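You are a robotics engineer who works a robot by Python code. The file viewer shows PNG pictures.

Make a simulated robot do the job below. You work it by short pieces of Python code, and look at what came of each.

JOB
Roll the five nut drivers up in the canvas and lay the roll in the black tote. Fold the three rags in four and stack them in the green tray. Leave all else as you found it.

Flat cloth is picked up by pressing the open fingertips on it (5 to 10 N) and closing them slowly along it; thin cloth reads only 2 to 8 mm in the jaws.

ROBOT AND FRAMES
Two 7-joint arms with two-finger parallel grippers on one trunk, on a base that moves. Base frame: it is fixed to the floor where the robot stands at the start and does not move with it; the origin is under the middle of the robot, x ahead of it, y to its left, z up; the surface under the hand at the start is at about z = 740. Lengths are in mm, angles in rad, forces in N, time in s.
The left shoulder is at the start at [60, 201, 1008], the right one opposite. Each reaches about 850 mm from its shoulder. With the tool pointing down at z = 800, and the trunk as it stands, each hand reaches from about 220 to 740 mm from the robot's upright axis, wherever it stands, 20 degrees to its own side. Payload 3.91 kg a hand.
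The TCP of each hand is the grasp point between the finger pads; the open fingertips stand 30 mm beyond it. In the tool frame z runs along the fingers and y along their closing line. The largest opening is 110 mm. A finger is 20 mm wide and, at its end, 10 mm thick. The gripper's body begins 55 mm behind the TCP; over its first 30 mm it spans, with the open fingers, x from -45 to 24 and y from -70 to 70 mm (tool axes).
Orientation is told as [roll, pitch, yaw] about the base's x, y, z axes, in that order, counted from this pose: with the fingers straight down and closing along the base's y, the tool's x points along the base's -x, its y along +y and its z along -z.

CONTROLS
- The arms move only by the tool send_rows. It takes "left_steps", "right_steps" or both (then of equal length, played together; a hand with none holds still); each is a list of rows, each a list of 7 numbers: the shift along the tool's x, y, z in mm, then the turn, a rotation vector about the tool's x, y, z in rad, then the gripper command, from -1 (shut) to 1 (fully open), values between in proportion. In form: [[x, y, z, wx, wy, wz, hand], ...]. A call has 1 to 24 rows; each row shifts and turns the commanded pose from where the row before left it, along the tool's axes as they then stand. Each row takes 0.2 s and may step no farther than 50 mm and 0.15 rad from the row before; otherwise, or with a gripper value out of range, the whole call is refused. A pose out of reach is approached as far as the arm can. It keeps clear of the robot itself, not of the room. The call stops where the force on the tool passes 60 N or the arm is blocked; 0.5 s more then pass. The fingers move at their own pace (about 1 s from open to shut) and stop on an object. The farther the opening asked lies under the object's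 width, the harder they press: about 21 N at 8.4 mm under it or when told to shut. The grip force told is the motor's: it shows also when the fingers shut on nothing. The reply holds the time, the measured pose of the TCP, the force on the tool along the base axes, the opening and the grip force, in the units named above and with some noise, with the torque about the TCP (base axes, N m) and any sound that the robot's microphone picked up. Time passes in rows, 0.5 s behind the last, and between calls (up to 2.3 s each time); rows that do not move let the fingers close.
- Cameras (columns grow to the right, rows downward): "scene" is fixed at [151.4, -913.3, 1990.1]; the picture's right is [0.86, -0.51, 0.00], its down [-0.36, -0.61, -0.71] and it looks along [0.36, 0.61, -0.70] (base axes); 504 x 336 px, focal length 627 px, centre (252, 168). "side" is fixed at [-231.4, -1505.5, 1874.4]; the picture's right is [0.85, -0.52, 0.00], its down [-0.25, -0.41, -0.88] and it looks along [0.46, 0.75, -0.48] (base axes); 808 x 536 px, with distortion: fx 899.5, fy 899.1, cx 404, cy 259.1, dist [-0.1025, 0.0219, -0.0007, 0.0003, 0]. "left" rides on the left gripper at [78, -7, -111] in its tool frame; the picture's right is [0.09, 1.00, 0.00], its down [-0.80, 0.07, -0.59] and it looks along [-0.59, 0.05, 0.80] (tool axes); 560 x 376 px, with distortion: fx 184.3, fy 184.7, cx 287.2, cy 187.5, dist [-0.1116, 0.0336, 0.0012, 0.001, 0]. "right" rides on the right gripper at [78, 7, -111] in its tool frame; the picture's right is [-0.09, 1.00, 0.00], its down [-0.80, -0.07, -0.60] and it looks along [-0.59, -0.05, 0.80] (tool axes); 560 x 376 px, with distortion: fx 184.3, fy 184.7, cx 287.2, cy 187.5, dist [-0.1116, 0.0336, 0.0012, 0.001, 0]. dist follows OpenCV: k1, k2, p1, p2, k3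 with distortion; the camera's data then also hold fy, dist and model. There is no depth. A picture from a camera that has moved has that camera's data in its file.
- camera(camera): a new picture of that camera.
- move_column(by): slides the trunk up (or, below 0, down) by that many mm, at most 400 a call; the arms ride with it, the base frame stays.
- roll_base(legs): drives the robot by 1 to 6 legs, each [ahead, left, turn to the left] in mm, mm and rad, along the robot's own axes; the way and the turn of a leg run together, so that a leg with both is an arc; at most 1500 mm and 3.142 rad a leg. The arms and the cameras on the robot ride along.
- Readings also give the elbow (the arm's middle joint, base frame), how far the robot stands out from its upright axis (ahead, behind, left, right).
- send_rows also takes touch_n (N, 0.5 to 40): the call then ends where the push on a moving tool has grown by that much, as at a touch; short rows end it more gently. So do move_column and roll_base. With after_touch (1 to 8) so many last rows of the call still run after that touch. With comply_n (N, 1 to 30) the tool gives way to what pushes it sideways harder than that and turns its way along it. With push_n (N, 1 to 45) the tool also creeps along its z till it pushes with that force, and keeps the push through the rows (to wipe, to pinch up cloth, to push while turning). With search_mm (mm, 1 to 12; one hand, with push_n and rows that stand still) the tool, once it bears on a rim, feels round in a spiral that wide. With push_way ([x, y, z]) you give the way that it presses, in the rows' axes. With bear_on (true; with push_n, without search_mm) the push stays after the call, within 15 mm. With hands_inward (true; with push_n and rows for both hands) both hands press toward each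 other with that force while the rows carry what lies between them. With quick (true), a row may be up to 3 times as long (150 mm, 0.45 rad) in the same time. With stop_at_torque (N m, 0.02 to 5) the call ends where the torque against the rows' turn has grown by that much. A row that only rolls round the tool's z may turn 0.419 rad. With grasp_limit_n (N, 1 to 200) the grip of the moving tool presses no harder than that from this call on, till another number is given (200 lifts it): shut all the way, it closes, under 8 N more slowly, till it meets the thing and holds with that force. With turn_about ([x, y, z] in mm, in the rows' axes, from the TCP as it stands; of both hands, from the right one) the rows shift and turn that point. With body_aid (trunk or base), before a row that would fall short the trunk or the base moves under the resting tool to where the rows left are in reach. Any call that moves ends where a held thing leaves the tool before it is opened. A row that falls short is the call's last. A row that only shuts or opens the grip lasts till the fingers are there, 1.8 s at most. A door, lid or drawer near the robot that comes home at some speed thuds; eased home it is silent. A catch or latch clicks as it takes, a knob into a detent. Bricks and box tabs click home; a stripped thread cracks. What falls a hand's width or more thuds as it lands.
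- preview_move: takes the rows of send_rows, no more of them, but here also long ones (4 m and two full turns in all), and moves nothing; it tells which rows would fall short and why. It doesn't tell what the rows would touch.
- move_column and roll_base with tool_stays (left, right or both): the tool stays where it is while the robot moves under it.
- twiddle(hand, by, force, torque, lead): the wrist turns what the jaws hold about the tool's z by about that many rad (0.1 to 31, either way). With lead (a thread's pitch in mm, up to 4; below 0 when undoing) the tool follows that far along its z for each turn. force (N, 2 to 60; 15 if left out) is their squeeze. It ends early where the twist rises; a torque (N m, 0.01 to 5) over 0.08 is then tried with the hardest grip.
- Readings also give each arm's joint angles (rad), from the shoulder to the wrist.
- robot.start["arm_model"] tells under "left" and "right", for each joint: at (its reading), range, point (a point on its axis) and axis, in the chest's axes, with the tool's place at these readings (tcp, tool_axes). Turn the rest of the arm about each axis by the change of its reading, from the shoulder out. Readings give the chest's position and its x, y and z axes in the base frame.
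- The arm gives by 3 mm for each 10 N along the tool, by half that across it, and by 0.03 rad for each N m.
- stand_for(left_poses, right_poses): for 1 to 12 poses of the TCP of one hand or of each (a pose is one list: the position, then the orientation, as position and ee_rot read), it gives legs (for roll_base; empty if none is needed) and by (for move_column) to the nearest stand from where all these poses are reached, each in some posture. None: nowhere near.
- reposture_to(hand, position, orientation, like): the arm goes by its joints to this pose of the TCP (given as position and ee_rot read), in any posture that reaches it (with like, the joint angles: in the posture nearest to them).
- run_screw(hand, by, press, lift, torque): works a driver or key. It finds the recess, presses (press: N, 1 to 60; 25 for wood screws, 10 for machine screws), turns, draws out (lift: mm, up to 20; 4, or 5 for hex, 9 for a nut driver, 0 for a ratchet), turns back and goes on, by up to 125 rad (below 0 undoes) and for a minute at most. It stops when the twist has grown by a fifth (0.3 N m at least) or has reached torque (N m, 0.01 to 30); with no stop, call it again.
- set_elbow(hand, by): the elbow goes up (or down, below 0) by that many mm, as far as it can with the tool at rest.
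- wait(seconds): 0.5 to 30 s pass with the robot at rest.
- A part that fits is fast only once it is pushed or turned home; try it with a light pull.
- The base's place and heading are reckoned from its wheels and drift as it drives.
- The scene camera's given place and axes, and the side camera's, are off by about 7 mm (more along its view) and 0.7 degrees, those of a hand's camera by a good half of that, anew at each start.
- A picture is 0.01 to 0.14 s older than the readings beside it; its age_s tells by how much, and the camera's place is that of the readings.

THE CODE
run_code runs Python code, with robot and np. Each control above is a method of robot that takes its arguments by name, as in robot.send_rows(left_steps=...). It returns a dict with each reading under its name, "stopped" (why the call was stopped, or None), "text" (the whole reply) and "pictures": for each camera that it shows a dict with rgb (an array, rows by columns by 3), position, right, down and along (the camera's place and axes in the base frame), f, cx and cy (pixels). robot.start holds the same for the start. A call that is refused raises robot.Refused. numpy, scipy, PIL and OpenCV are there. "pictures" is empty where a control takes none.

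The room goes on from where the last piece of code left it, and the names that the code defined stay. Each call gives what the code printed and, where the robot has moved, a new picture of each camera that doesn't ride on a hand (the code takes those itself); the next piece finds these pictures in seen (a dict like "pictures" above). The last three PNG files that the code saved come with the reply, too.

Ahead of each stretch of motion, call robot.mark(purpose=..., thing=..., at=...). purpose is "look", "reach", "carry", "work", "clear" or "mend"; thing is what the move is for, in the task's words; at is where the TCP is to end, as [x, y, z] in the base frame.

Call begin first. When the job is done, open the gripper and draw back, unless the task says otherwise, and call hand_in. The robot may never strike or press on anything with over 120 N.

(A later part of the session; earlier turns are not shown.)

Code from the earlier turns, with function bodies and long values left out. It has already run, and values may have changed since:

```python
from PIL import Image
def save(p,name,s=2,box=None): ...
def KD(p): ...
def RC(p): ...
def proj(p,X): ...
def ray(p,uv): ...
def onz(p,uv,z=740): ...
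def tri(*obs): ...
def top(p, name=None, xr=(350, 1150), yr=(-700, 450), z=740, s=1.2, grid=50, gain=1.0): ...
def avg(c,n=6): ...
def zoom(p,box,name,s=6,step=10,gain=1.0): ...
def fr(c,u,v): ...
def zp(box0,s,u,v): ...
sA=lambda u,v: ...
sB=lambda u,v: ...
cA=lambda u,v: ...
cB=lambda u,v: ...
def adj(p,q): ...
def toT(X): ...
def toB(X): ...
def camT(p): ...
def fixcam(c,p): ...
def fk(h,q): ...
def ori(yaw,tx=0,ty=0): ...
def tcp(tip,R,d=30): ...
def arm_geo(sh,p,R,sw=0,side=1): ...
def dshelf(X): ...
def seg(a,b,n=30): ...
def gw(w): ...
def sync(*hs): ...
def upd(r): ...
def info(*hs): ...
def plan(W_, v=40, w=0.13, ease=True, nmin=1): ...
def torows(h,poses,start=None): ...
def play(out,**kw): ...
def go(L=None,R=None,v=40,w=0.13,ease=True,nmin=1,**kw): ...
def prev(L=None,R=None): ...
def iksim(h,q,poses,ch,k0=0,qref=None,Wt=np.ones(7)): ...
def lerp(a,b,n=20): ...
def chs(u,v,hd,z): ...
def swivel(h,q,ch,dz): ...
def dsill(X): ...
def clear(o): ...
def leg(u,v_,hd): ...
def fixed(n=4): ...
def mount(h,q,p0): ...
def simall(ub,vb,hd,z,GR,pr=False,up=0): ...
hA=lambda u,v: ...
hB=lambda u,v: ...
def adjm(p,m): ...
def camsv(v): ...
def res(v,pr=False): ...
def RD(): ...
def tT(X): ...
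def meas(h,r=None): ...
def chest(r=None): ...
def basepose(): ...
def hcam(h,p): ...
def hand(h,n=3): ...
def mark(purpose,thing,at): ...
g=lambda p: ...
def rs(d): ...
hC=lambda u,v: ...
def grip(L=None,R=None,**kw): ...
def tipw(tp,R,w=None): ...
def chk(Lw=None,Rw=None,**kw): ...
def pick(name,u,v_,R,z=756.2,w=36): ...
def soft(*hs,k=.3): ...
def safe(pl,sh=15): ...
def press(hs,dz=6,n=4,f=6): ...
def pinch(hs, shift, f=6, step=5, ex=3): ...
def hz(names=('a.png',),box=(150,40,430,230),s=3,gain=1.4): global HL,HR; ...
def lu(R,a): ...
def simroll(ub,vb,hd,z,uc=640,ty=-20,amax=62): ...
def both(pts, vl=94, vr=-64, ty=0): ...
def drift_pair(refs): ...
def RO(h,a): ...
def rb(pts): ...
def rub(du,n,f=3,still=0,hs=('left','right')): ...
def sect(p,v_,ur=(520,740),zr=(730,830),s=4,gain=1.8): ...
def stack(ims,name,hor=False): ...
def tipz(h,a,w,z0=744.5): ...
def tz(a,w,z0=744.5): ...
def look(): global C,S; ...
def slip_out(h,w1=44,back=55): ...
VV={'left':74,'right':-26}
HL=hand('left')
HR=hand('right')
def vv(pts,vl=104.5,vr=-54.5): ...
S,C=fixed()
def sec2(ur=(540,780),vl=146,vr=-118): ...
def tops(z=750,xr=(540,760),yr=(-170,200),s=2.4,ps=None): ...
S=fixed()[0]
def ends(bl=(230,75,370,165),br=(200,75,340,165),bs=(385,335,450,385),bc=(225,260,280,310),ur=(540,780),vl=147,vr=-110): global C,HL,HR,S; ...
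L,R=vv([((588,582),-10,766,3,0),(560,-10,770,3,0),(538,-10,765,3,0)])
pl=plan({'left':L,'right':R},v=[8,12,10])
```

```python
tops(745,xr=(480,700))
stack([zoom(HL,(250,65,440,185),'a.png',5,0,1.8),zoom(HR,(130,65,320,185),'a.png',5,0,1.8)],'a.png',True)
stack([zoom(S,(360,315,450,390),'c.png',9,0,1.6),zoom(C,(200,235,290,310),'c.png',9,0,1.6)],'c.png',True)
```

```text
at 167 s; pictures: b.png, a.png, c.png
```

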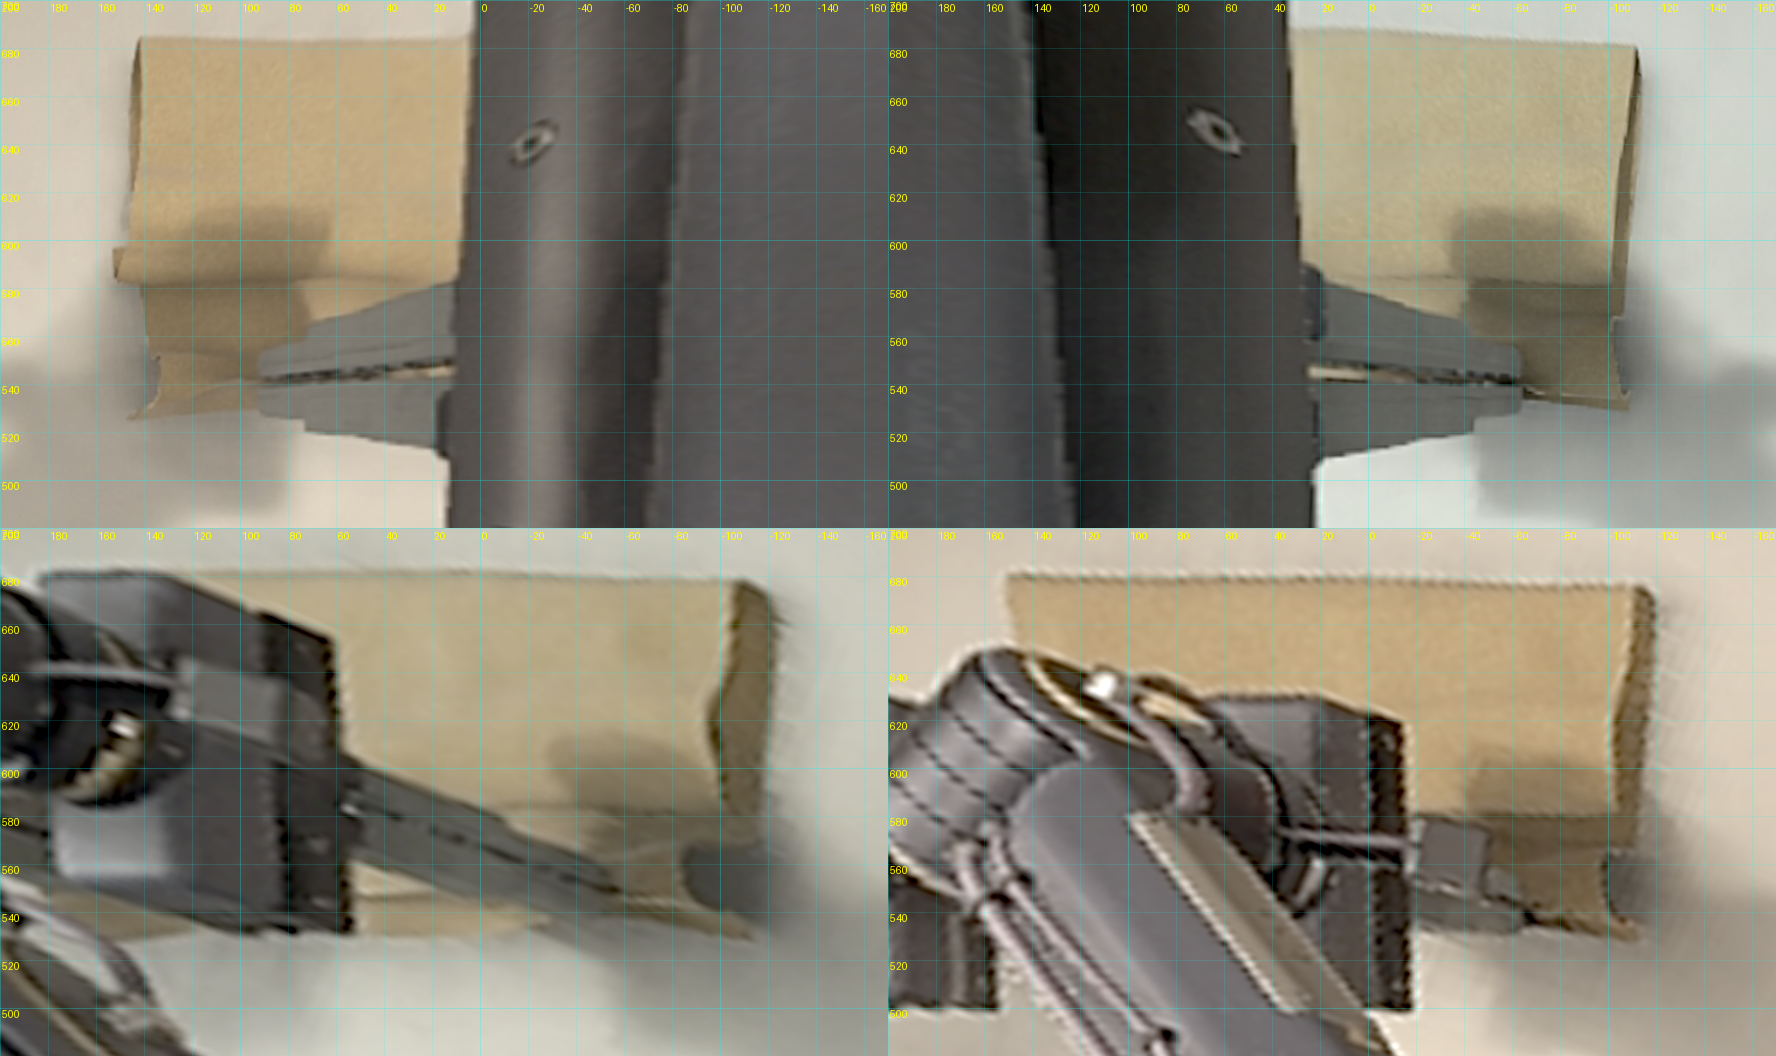

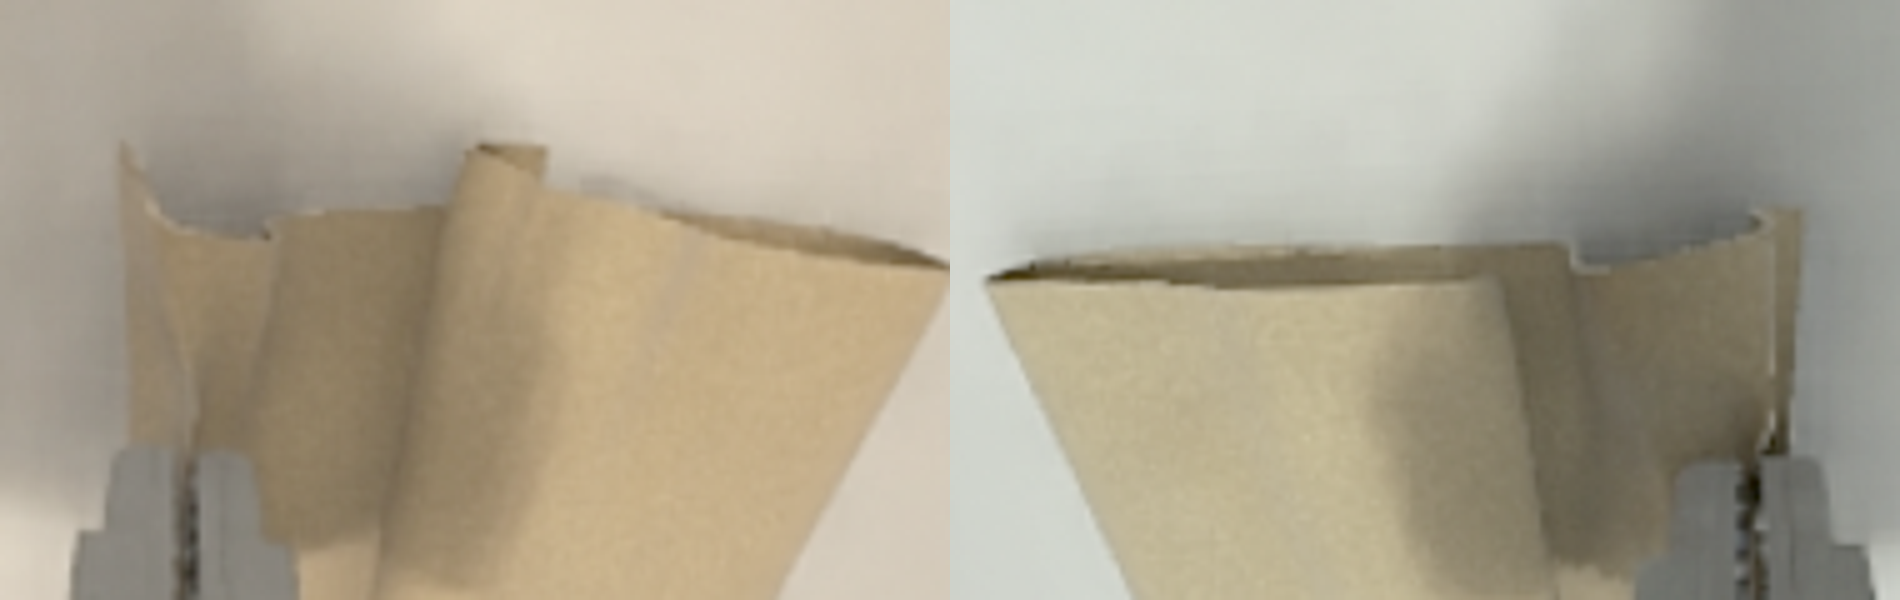

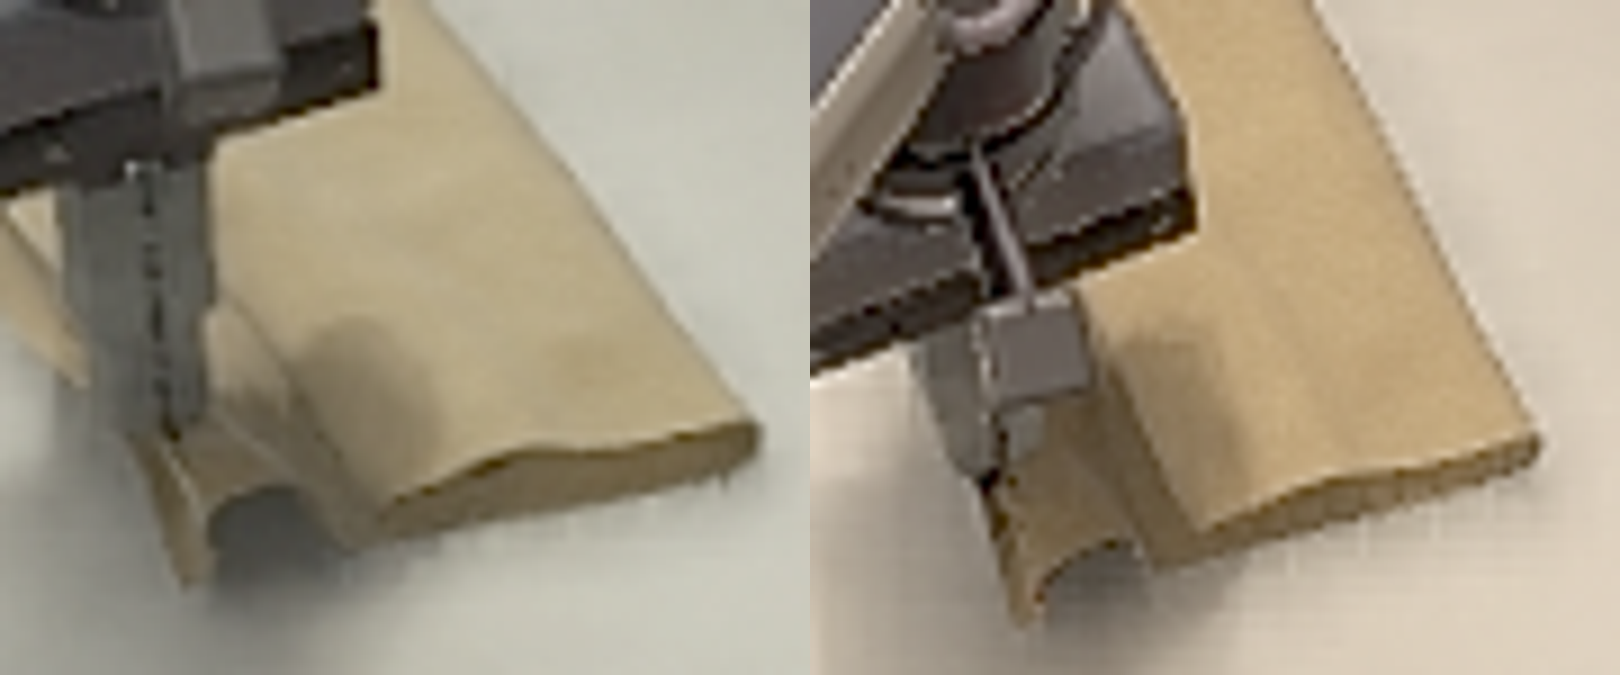

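```python
mark('work','canvas',[508,94,772])
L,R=vv([(519,-10,761,3,0),(520,-10,750,1,0),(523,-10,742,0,0)])
pl=plan({'left':L,'right':R},v=[10,8,5]);safe(pl);play(pl);info()
L,R=vv([(509,-10,741.6,0,30)])
pl=plan({'left':L,'right':R},v=[4],ease=False);pl={h:pl[h]+[pl[h][-1]]*2 for h in pl};play(pl);info()
VV['left']=66;VV['right']=-36
mark('reach','canvas',[628,80,810])
L1,R1=vv([(509,-10,756,0,32)])
L2,R2=rb([(620,782,0,110)])
pl=plan({'left':L1+L2,'right':R1+R2},v=[12,30]);safe(pl);play(pl);soft();info()
look();tops(745,xr=(450,720))
```

```text
left 7 {'shelf': 280, 'elbv': 297, 'sill': 102, 'err': 0, 'elb': [304.0, 297.0, 1068.0], 'q': [0.1, 0.36, 0.63, 1.81, -0.53, 1.27, -0.82]}
right 7 {'shelf': 280, 'elbv': -280, 'sill': 467, 'err': 0, 'elb': [322.0, -280.0, 1078.0], 'q': [-0.36, 0.45, 0.28, 1.71, -0.43, 1.24, -0.75]}
left tcp [522.9  94.  772.7] tip [522.9  94.1 742.7] err [-0.1 -0.5  0.7] 0.3 F [0.2 0.1 0.1] w 2.0 gf 21.3 elb [ 301.  295. 1069.] q [ 0.09  0.35  0.63  1.81 -0.53  1.28 -0.82]
right tcp [522.7 -64.2 771.9] tip [522.8 -64.1 741.9] err [-0.3  0.3 -0.1] 0.2 F [-0.2  0.1  0.1] w 2.4 gf 2.7 elb [ 319. -282. 1079.] q [-0.36  0.44  0.28  1.73 -0.43  1.23 -0.74]
t 168.8 stopped None {}
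left tcp [508.9  93.5 772.1] tip [509.1  93.6 742.1] err [-0.1 -1.   0.5] 0.3 F [0.2 0.2 0.2] w 30.4 gf 0.1 elb [ 289.  296. 1073.] q [ 0.09  0.31  0.64  1.86 -0.52  1.26 -0.81]
right tcp [508.8 -64.2 771.6] tip [508.9 -64.1 741.6] err [-0.2  0.3  0. ] 0.2 F [ 0.4  0.1 -0.1] w 30.1 gf 0.1 elb [ 310. -285. 1082.] q [-0.37  0.41  0.29  1.77 -0.42  1.22 -0.73]
t 170.1 stopped None {}
left 8 {'shelf': 185, 'elbv': 330, 'sill': 57, 'err': 0, 'elb': [345.0, 330.0, 1031.0], 'q': [0.33, 0.52, 0.69, 1.48, -0.13, 1.19, -1.25]}
right 8 {'shelf': 189, 'elbv': -284, 'sill': 467, 'err': 0, 'elb': [357.0, -330.0, 1045.0], 'q': [0.03, 0.54, 0.41, 1.49, 0.11, 1.06, -1.31]}
left tcp [619.8  81.9 807.9] tip [619.7  65.9 782.5] err [0. 0. 0.] 0.2 F [-0.7  0.   1. ] w 109.6 gf 0.1 elb [ 344.  332. 1030.] q [ 0.36  0.52  0.72  1.48 -0.14  1.19 -1.23]
right tcp [620.3 -54.5 805.5] tip [620.3 -35.9 781.9] err [0. 0. 0.] 0.2 F [ 0.5 -0.   0.4] w 110.0 gf 0.0 elb [ 355. -333. 1046.] q [ 0.04  0.53  0.42  1.5   0.11  1.05 -1.32]
t 172.2 stopped None {}
at 172 s; pictures: scene, side, a.png, c.png, b.png
```

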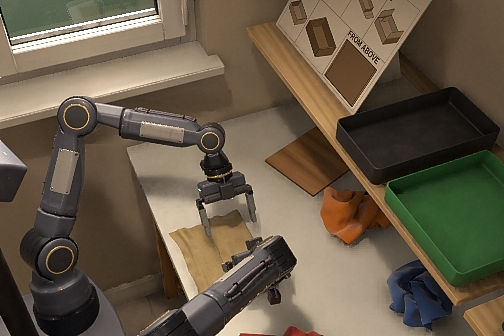

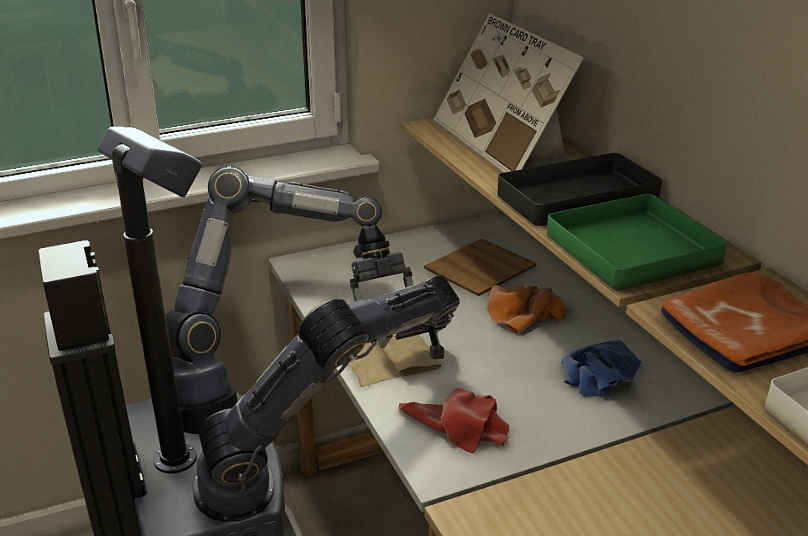

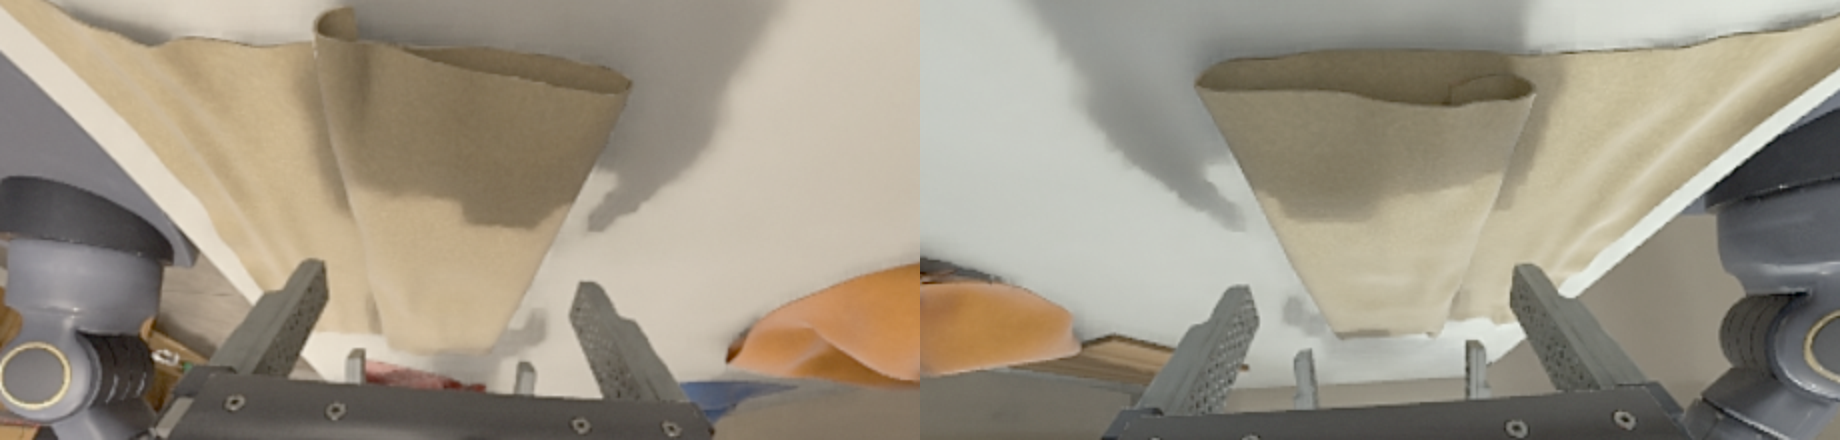

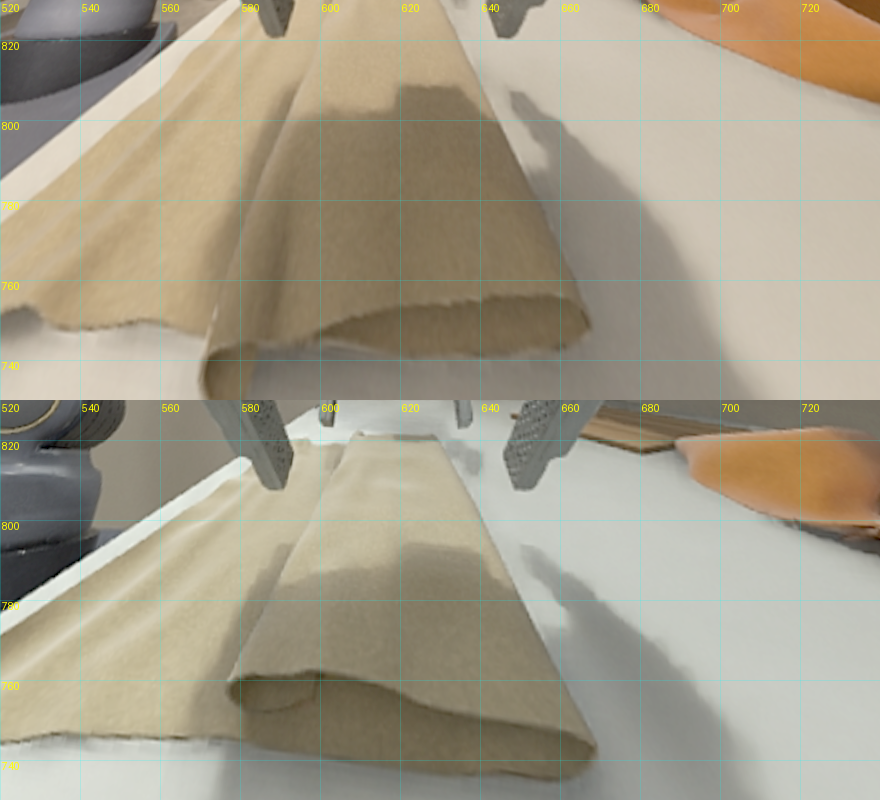

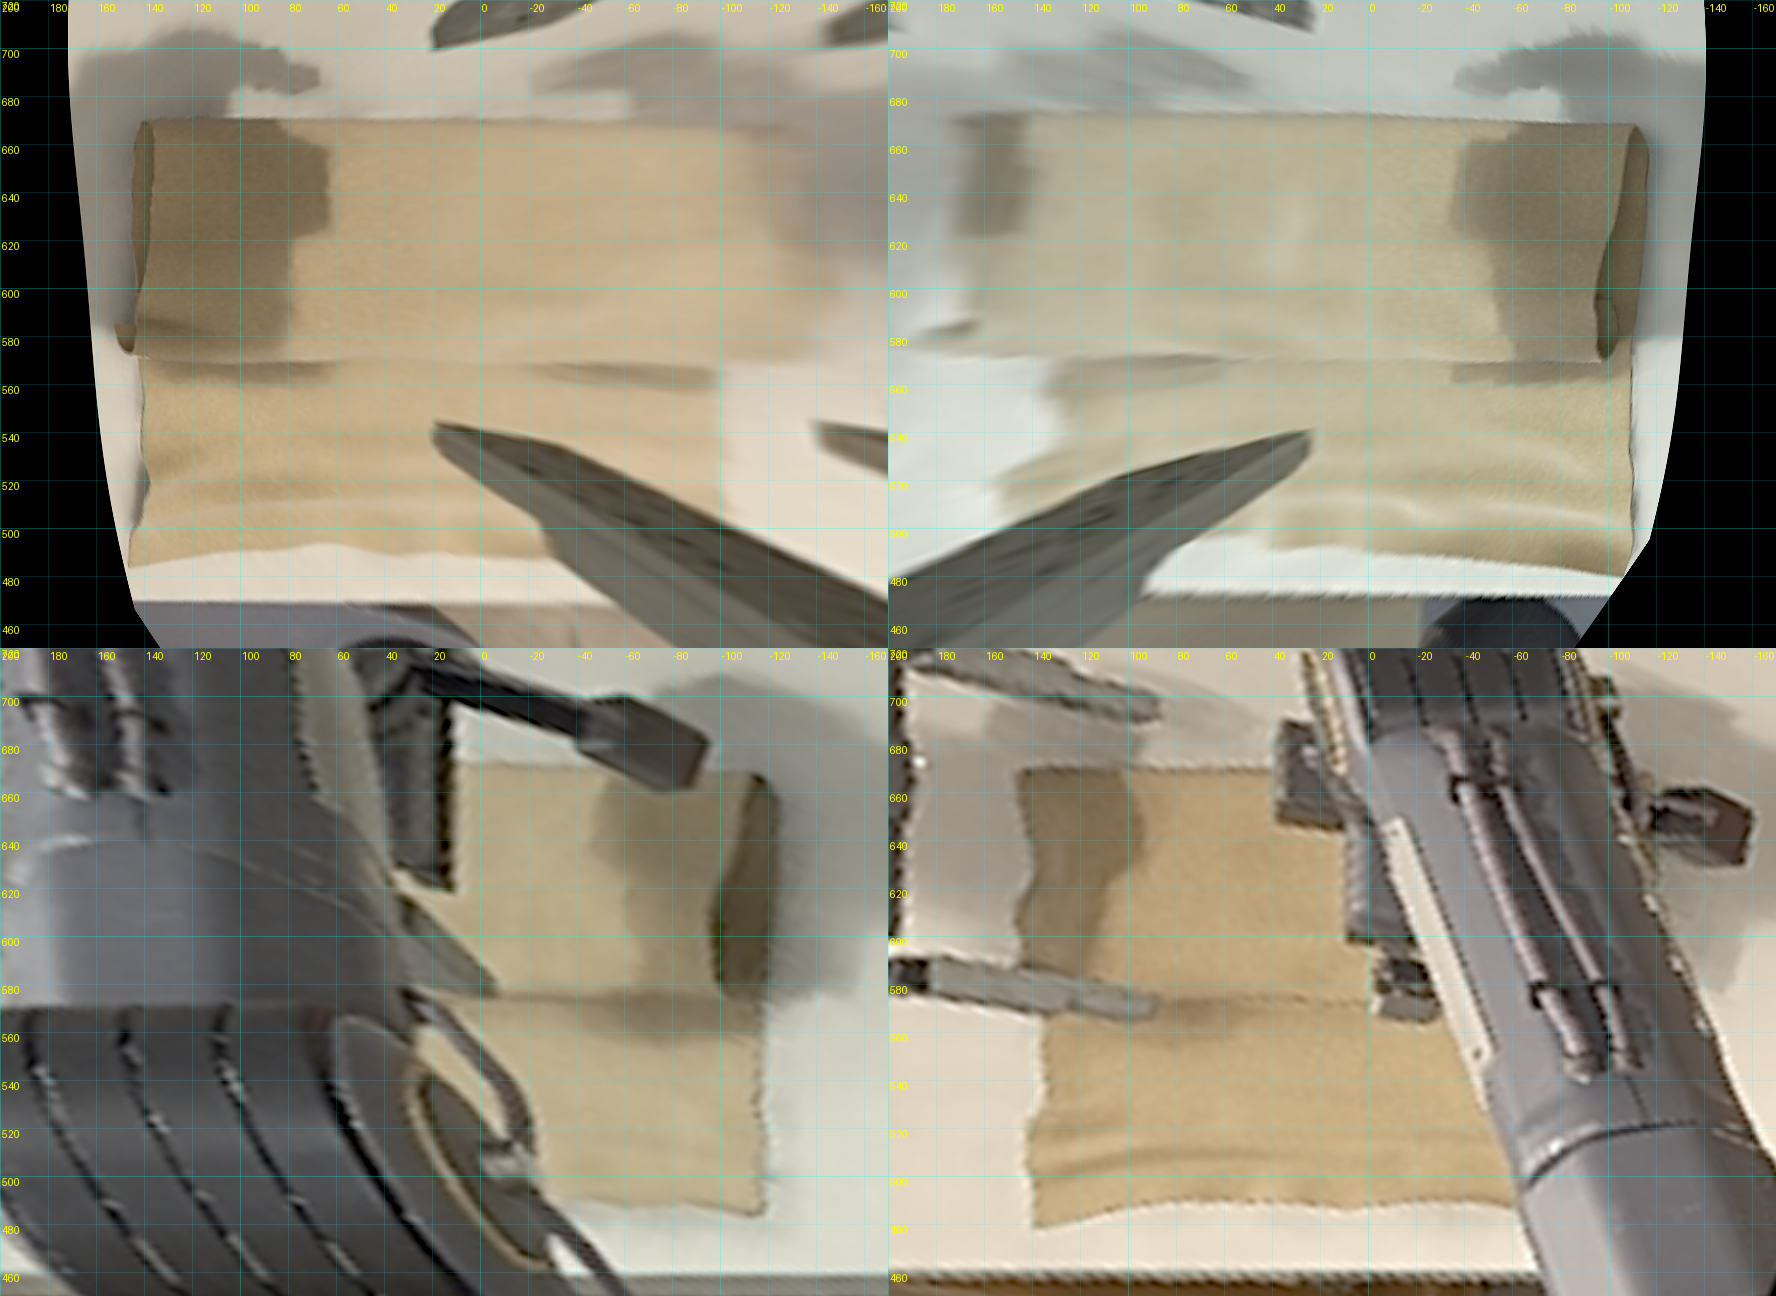

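```python
z0=(tipz('left',0,110,745.8),tipz('right',0,110,745.8));print(z0)
mark('reach','canvas',[622,82,776])
L,R=rb([(622,z0,0,110)]);pl=plan({'left':L,'right':R},v=12);safe(pl);play(pl);info()
mark('work','canvas',[645,82,776])
L,R=rb([(646,z0,0,70)]);pl=plan({'left':L,'right':R},v=3.5,ease=False);pl={h:pl[h]+[pl[h][-1]] for h in pl};play(pl);info()
def view(xr=(450,720),ur=(500,740),vl=146,vr=-114):
    global S,C
    hz(box=(60,10,520,240),s=2,gain=1.8);S,C=fixed()
    stack([sect(HL,vl,ur),sect(HR,vr,ur)],'c.png');tops(745,xr=xr)
view()
```

```text
(np.float64(751.099192642332), np.float64(751.9566147532565))
left 4 {'shelf': 186, 'elbv': 337, 'sill': 46, 'err': 0, 'elb': [356.0, 337.0, 1020.0], 'q': [0.37, 0.56, 0.7, 1.53, -0.17, 1.12, -1.25]}
right 4 {'shelf': 190, 'elbv': -331, 'sill': 584, 'err': 0, 'elb': [368.0, -332.0, 1037.0], 'q': [0.06, 0.58, 0.4, 1.53, 0.1, 0.99, -1.35]}
left tcp [622.   82.1 775.7] tip [621.9  66.3 750.3] err [-0.   0.2 -0.8] 0.2 F [-0.   0.3  1. ] w 109.6 gf 0.0 elb [ 353.  336. 1021.] q [ 0.37  0.56  0.7   1.53 -0.16  1.12 -1.26]
right tcp [621.4 -54.4 775.1] tip [621.5 -35.9 751.5] err [-0.6  0.  -0.5] 0.4 F [ 0.3 -0.3  0.2] w 110.0 gf 0.1 elb [ 365. -335. 1038.] q [ 0.06  0.57  0.41  1.55  0.11  0.98 -1.35]
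t 173.5 stopped None {}
left tcp [646.1  81.7 776.3] tip [646.2  65.9 750.8] err [ 0.1 -0.2 -0.2] 0.5 F [-0.4  0.3  1. ] w 69.1 gf 0.2 elb [ 372.  331. 1011.] q [ 0.33  0.62  0.68  1.44 -0.19  1.15 -1.25]
right tcp [645.8 -54.3 775.4] tip [645.8 -35.9 751.8] err [-0.2  0.1 -0.2] 0.2 F [ 0.4 -0.   0.1] w 69.1 gf 0.1 elb [ 382. -328. 1028.] q [ 0.04  0.63  0.4   1.44  0.09  1.03 -1.34]
t 175.3 stopped None {}
at 175 s; pictures: scene, side, a.png, c.png, b.png
```

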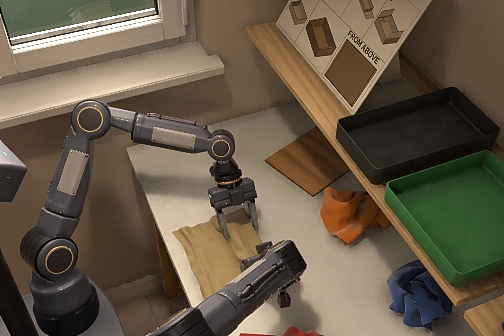

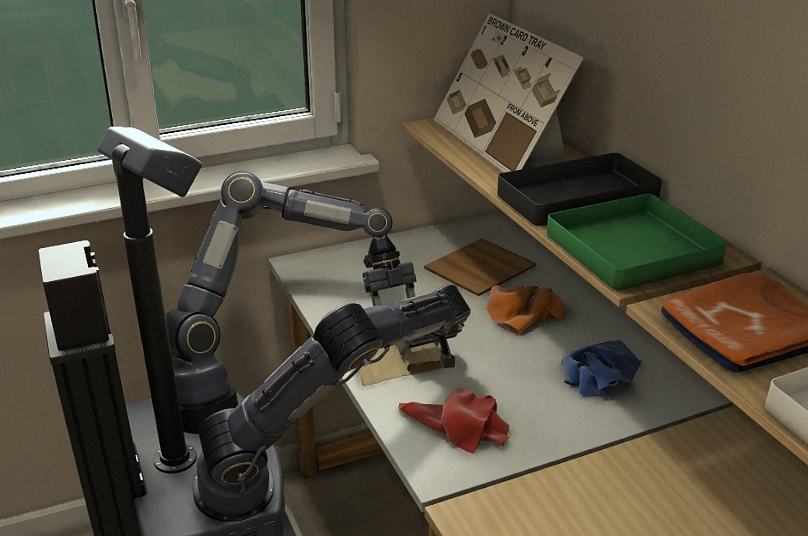

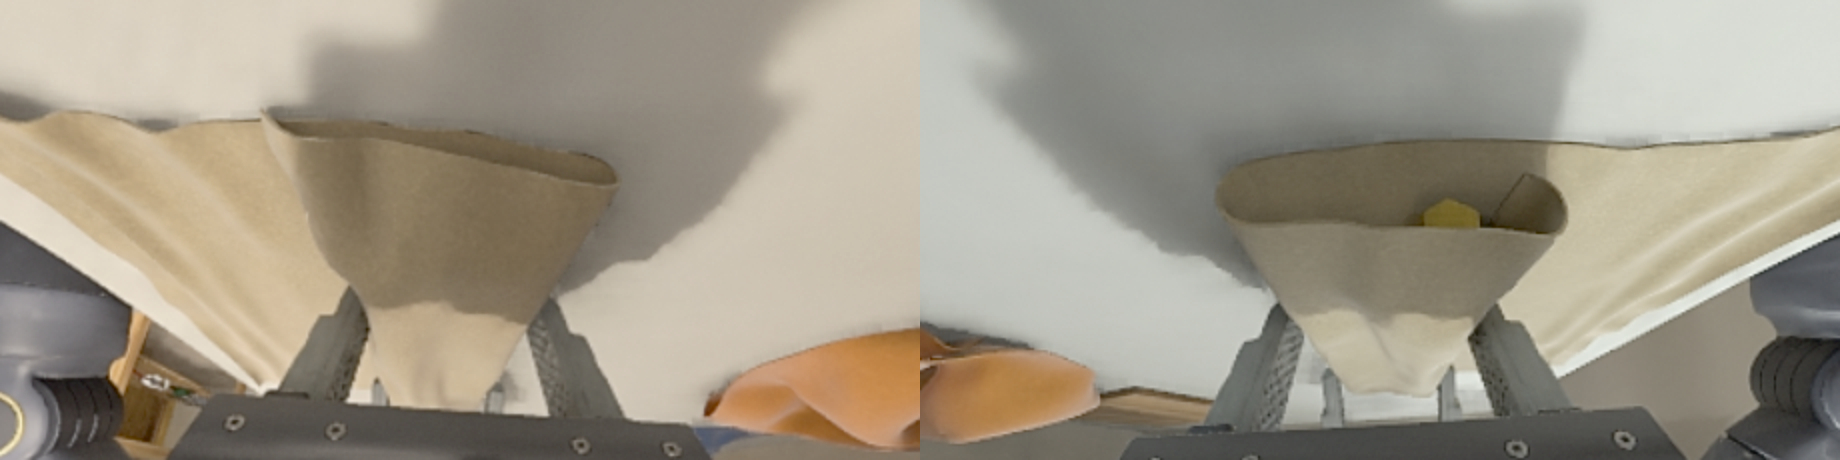

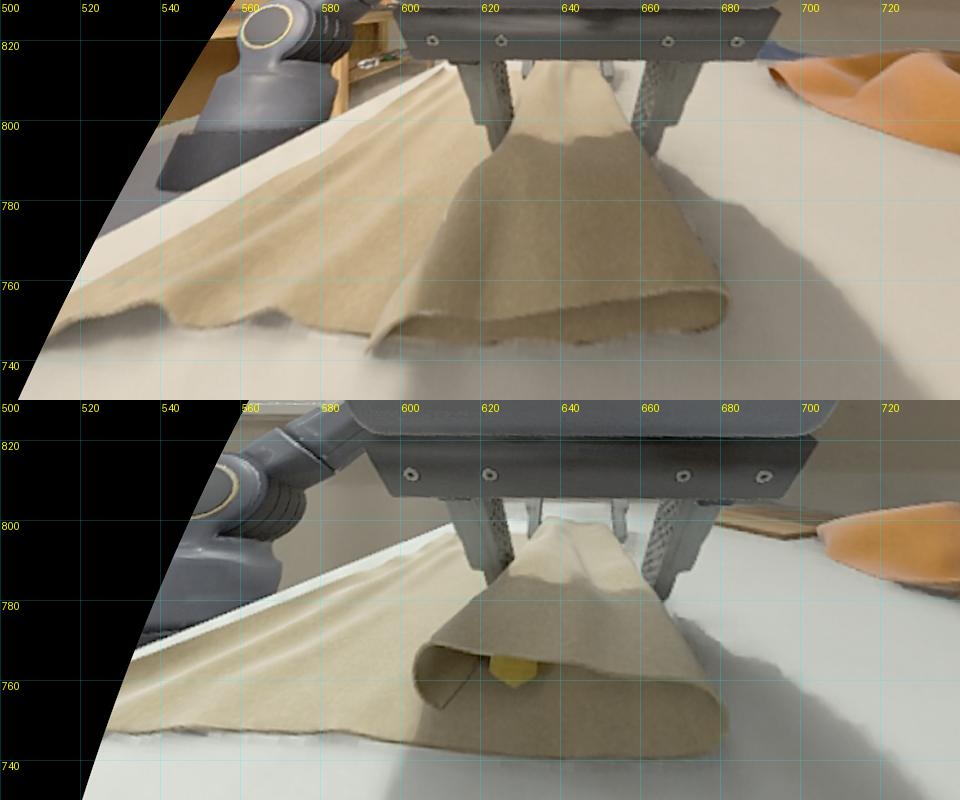

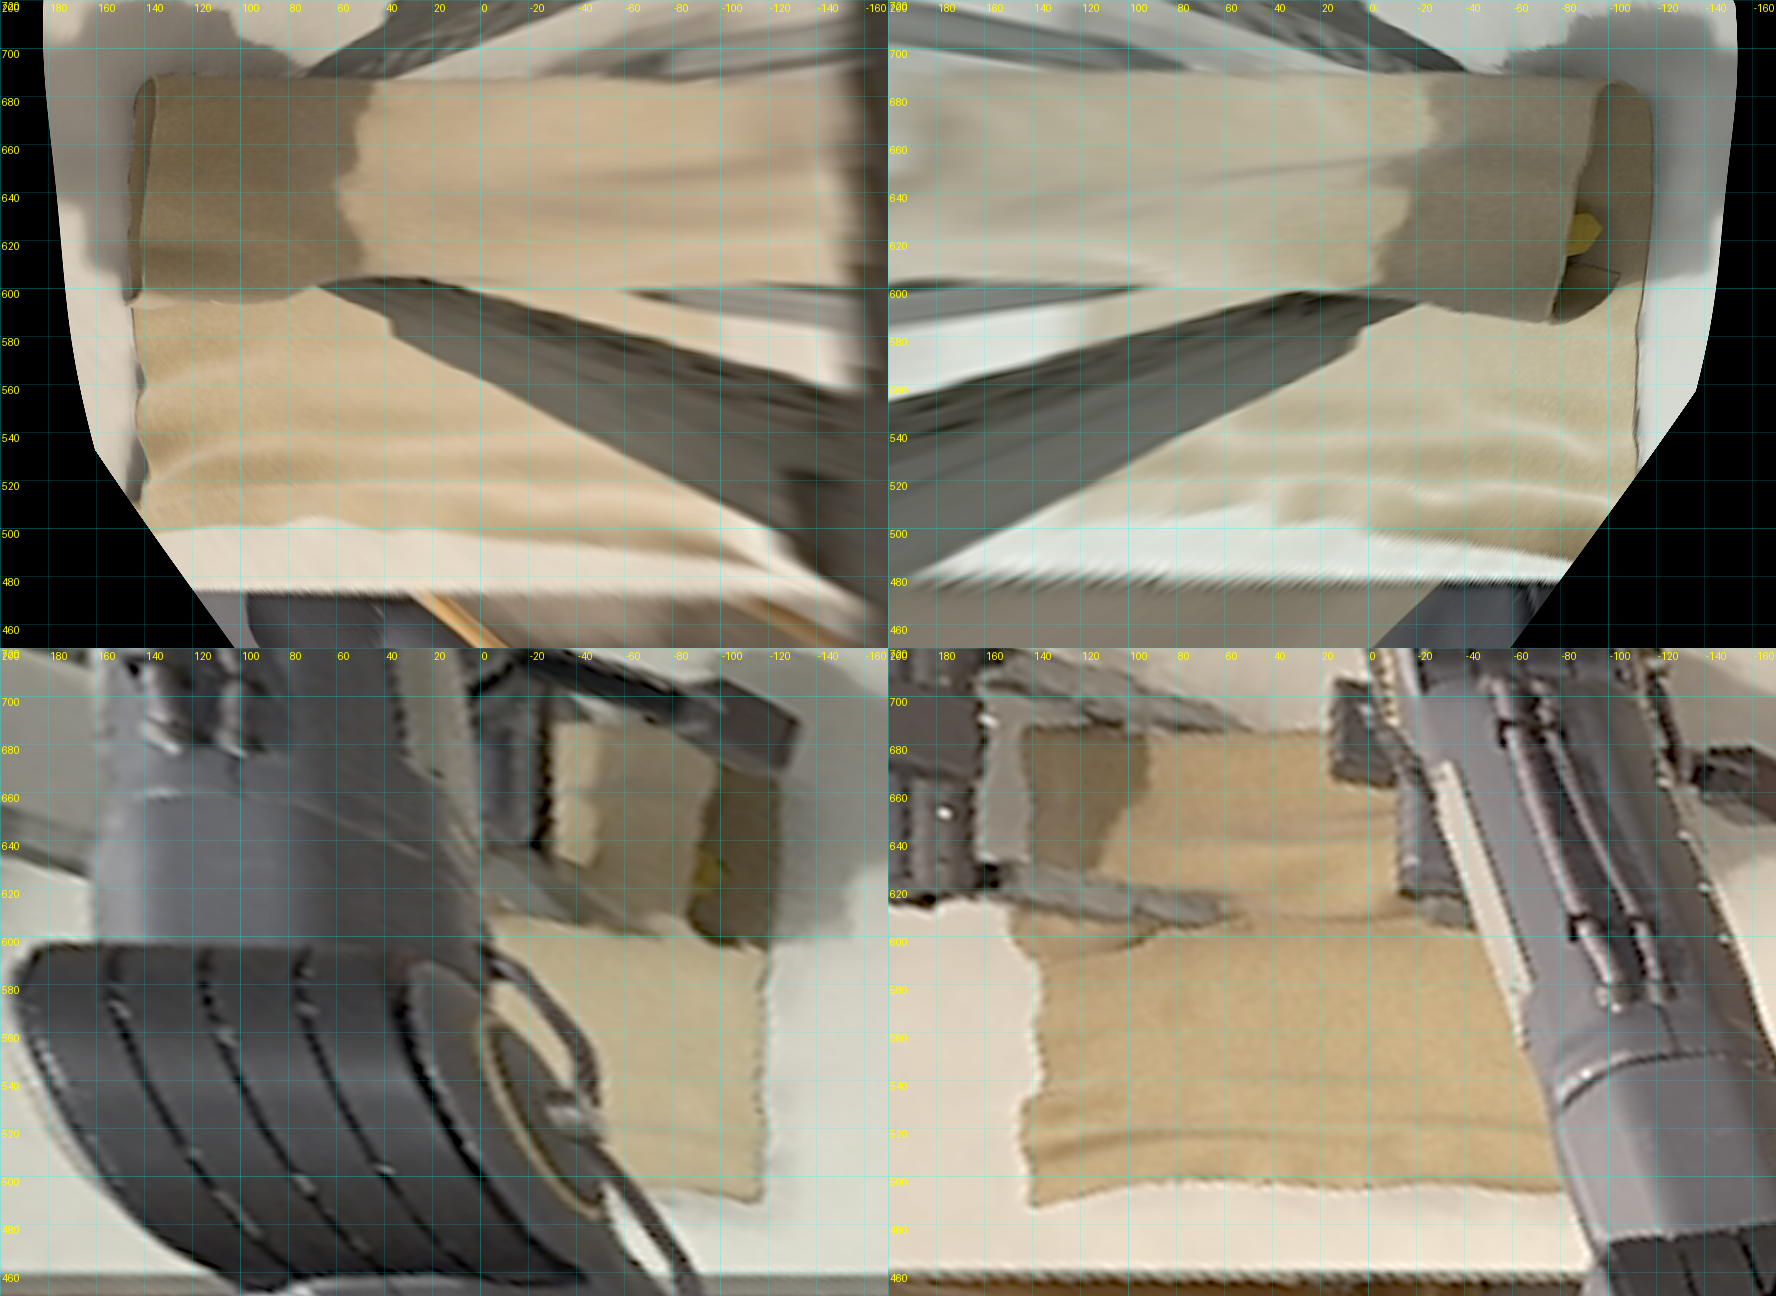

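```python
z0=(tipz('left',0,110,745.0),tipz('right',0,110,745.0))
mark('work','canvas',[655,82,776])
L,R=rb([(655,z0,0,49)]);pl=plan({'left':L,'right':R},v=2,ease=False);pl={h:pl[h]+[pl[h][-1]] for h in pl};play(pl);info()
view()
```

```text
left tcp [655.3  81.6 775.8] tip [655.3  65.7 750.4] err [ 0.3 -0.3  0.1] 0.3 F [-0.7  0.2  0.9] w 48.6 gf 0.3 elb [ 379.  330. 1007.] q [ 0.32  0.64  0.67  1.39 -0.2   1.17 -1.25]
right tcp [654.3 -54.6 775. ] tip [654.4 -36.2 751.3] err [-0.7 -0.1  0.2] 0.3 F [ 0.1 -0.4  0. ] w 48.8 gf 0.7 elb [ 388. -326. 1025.] q [ 0.04  0.65  0.39  1.4   0.08  1.04 -1.34]
t 176.8 stopped None {}
at 177 s; pictures: scene, side, a.png, c.png, b.png
```

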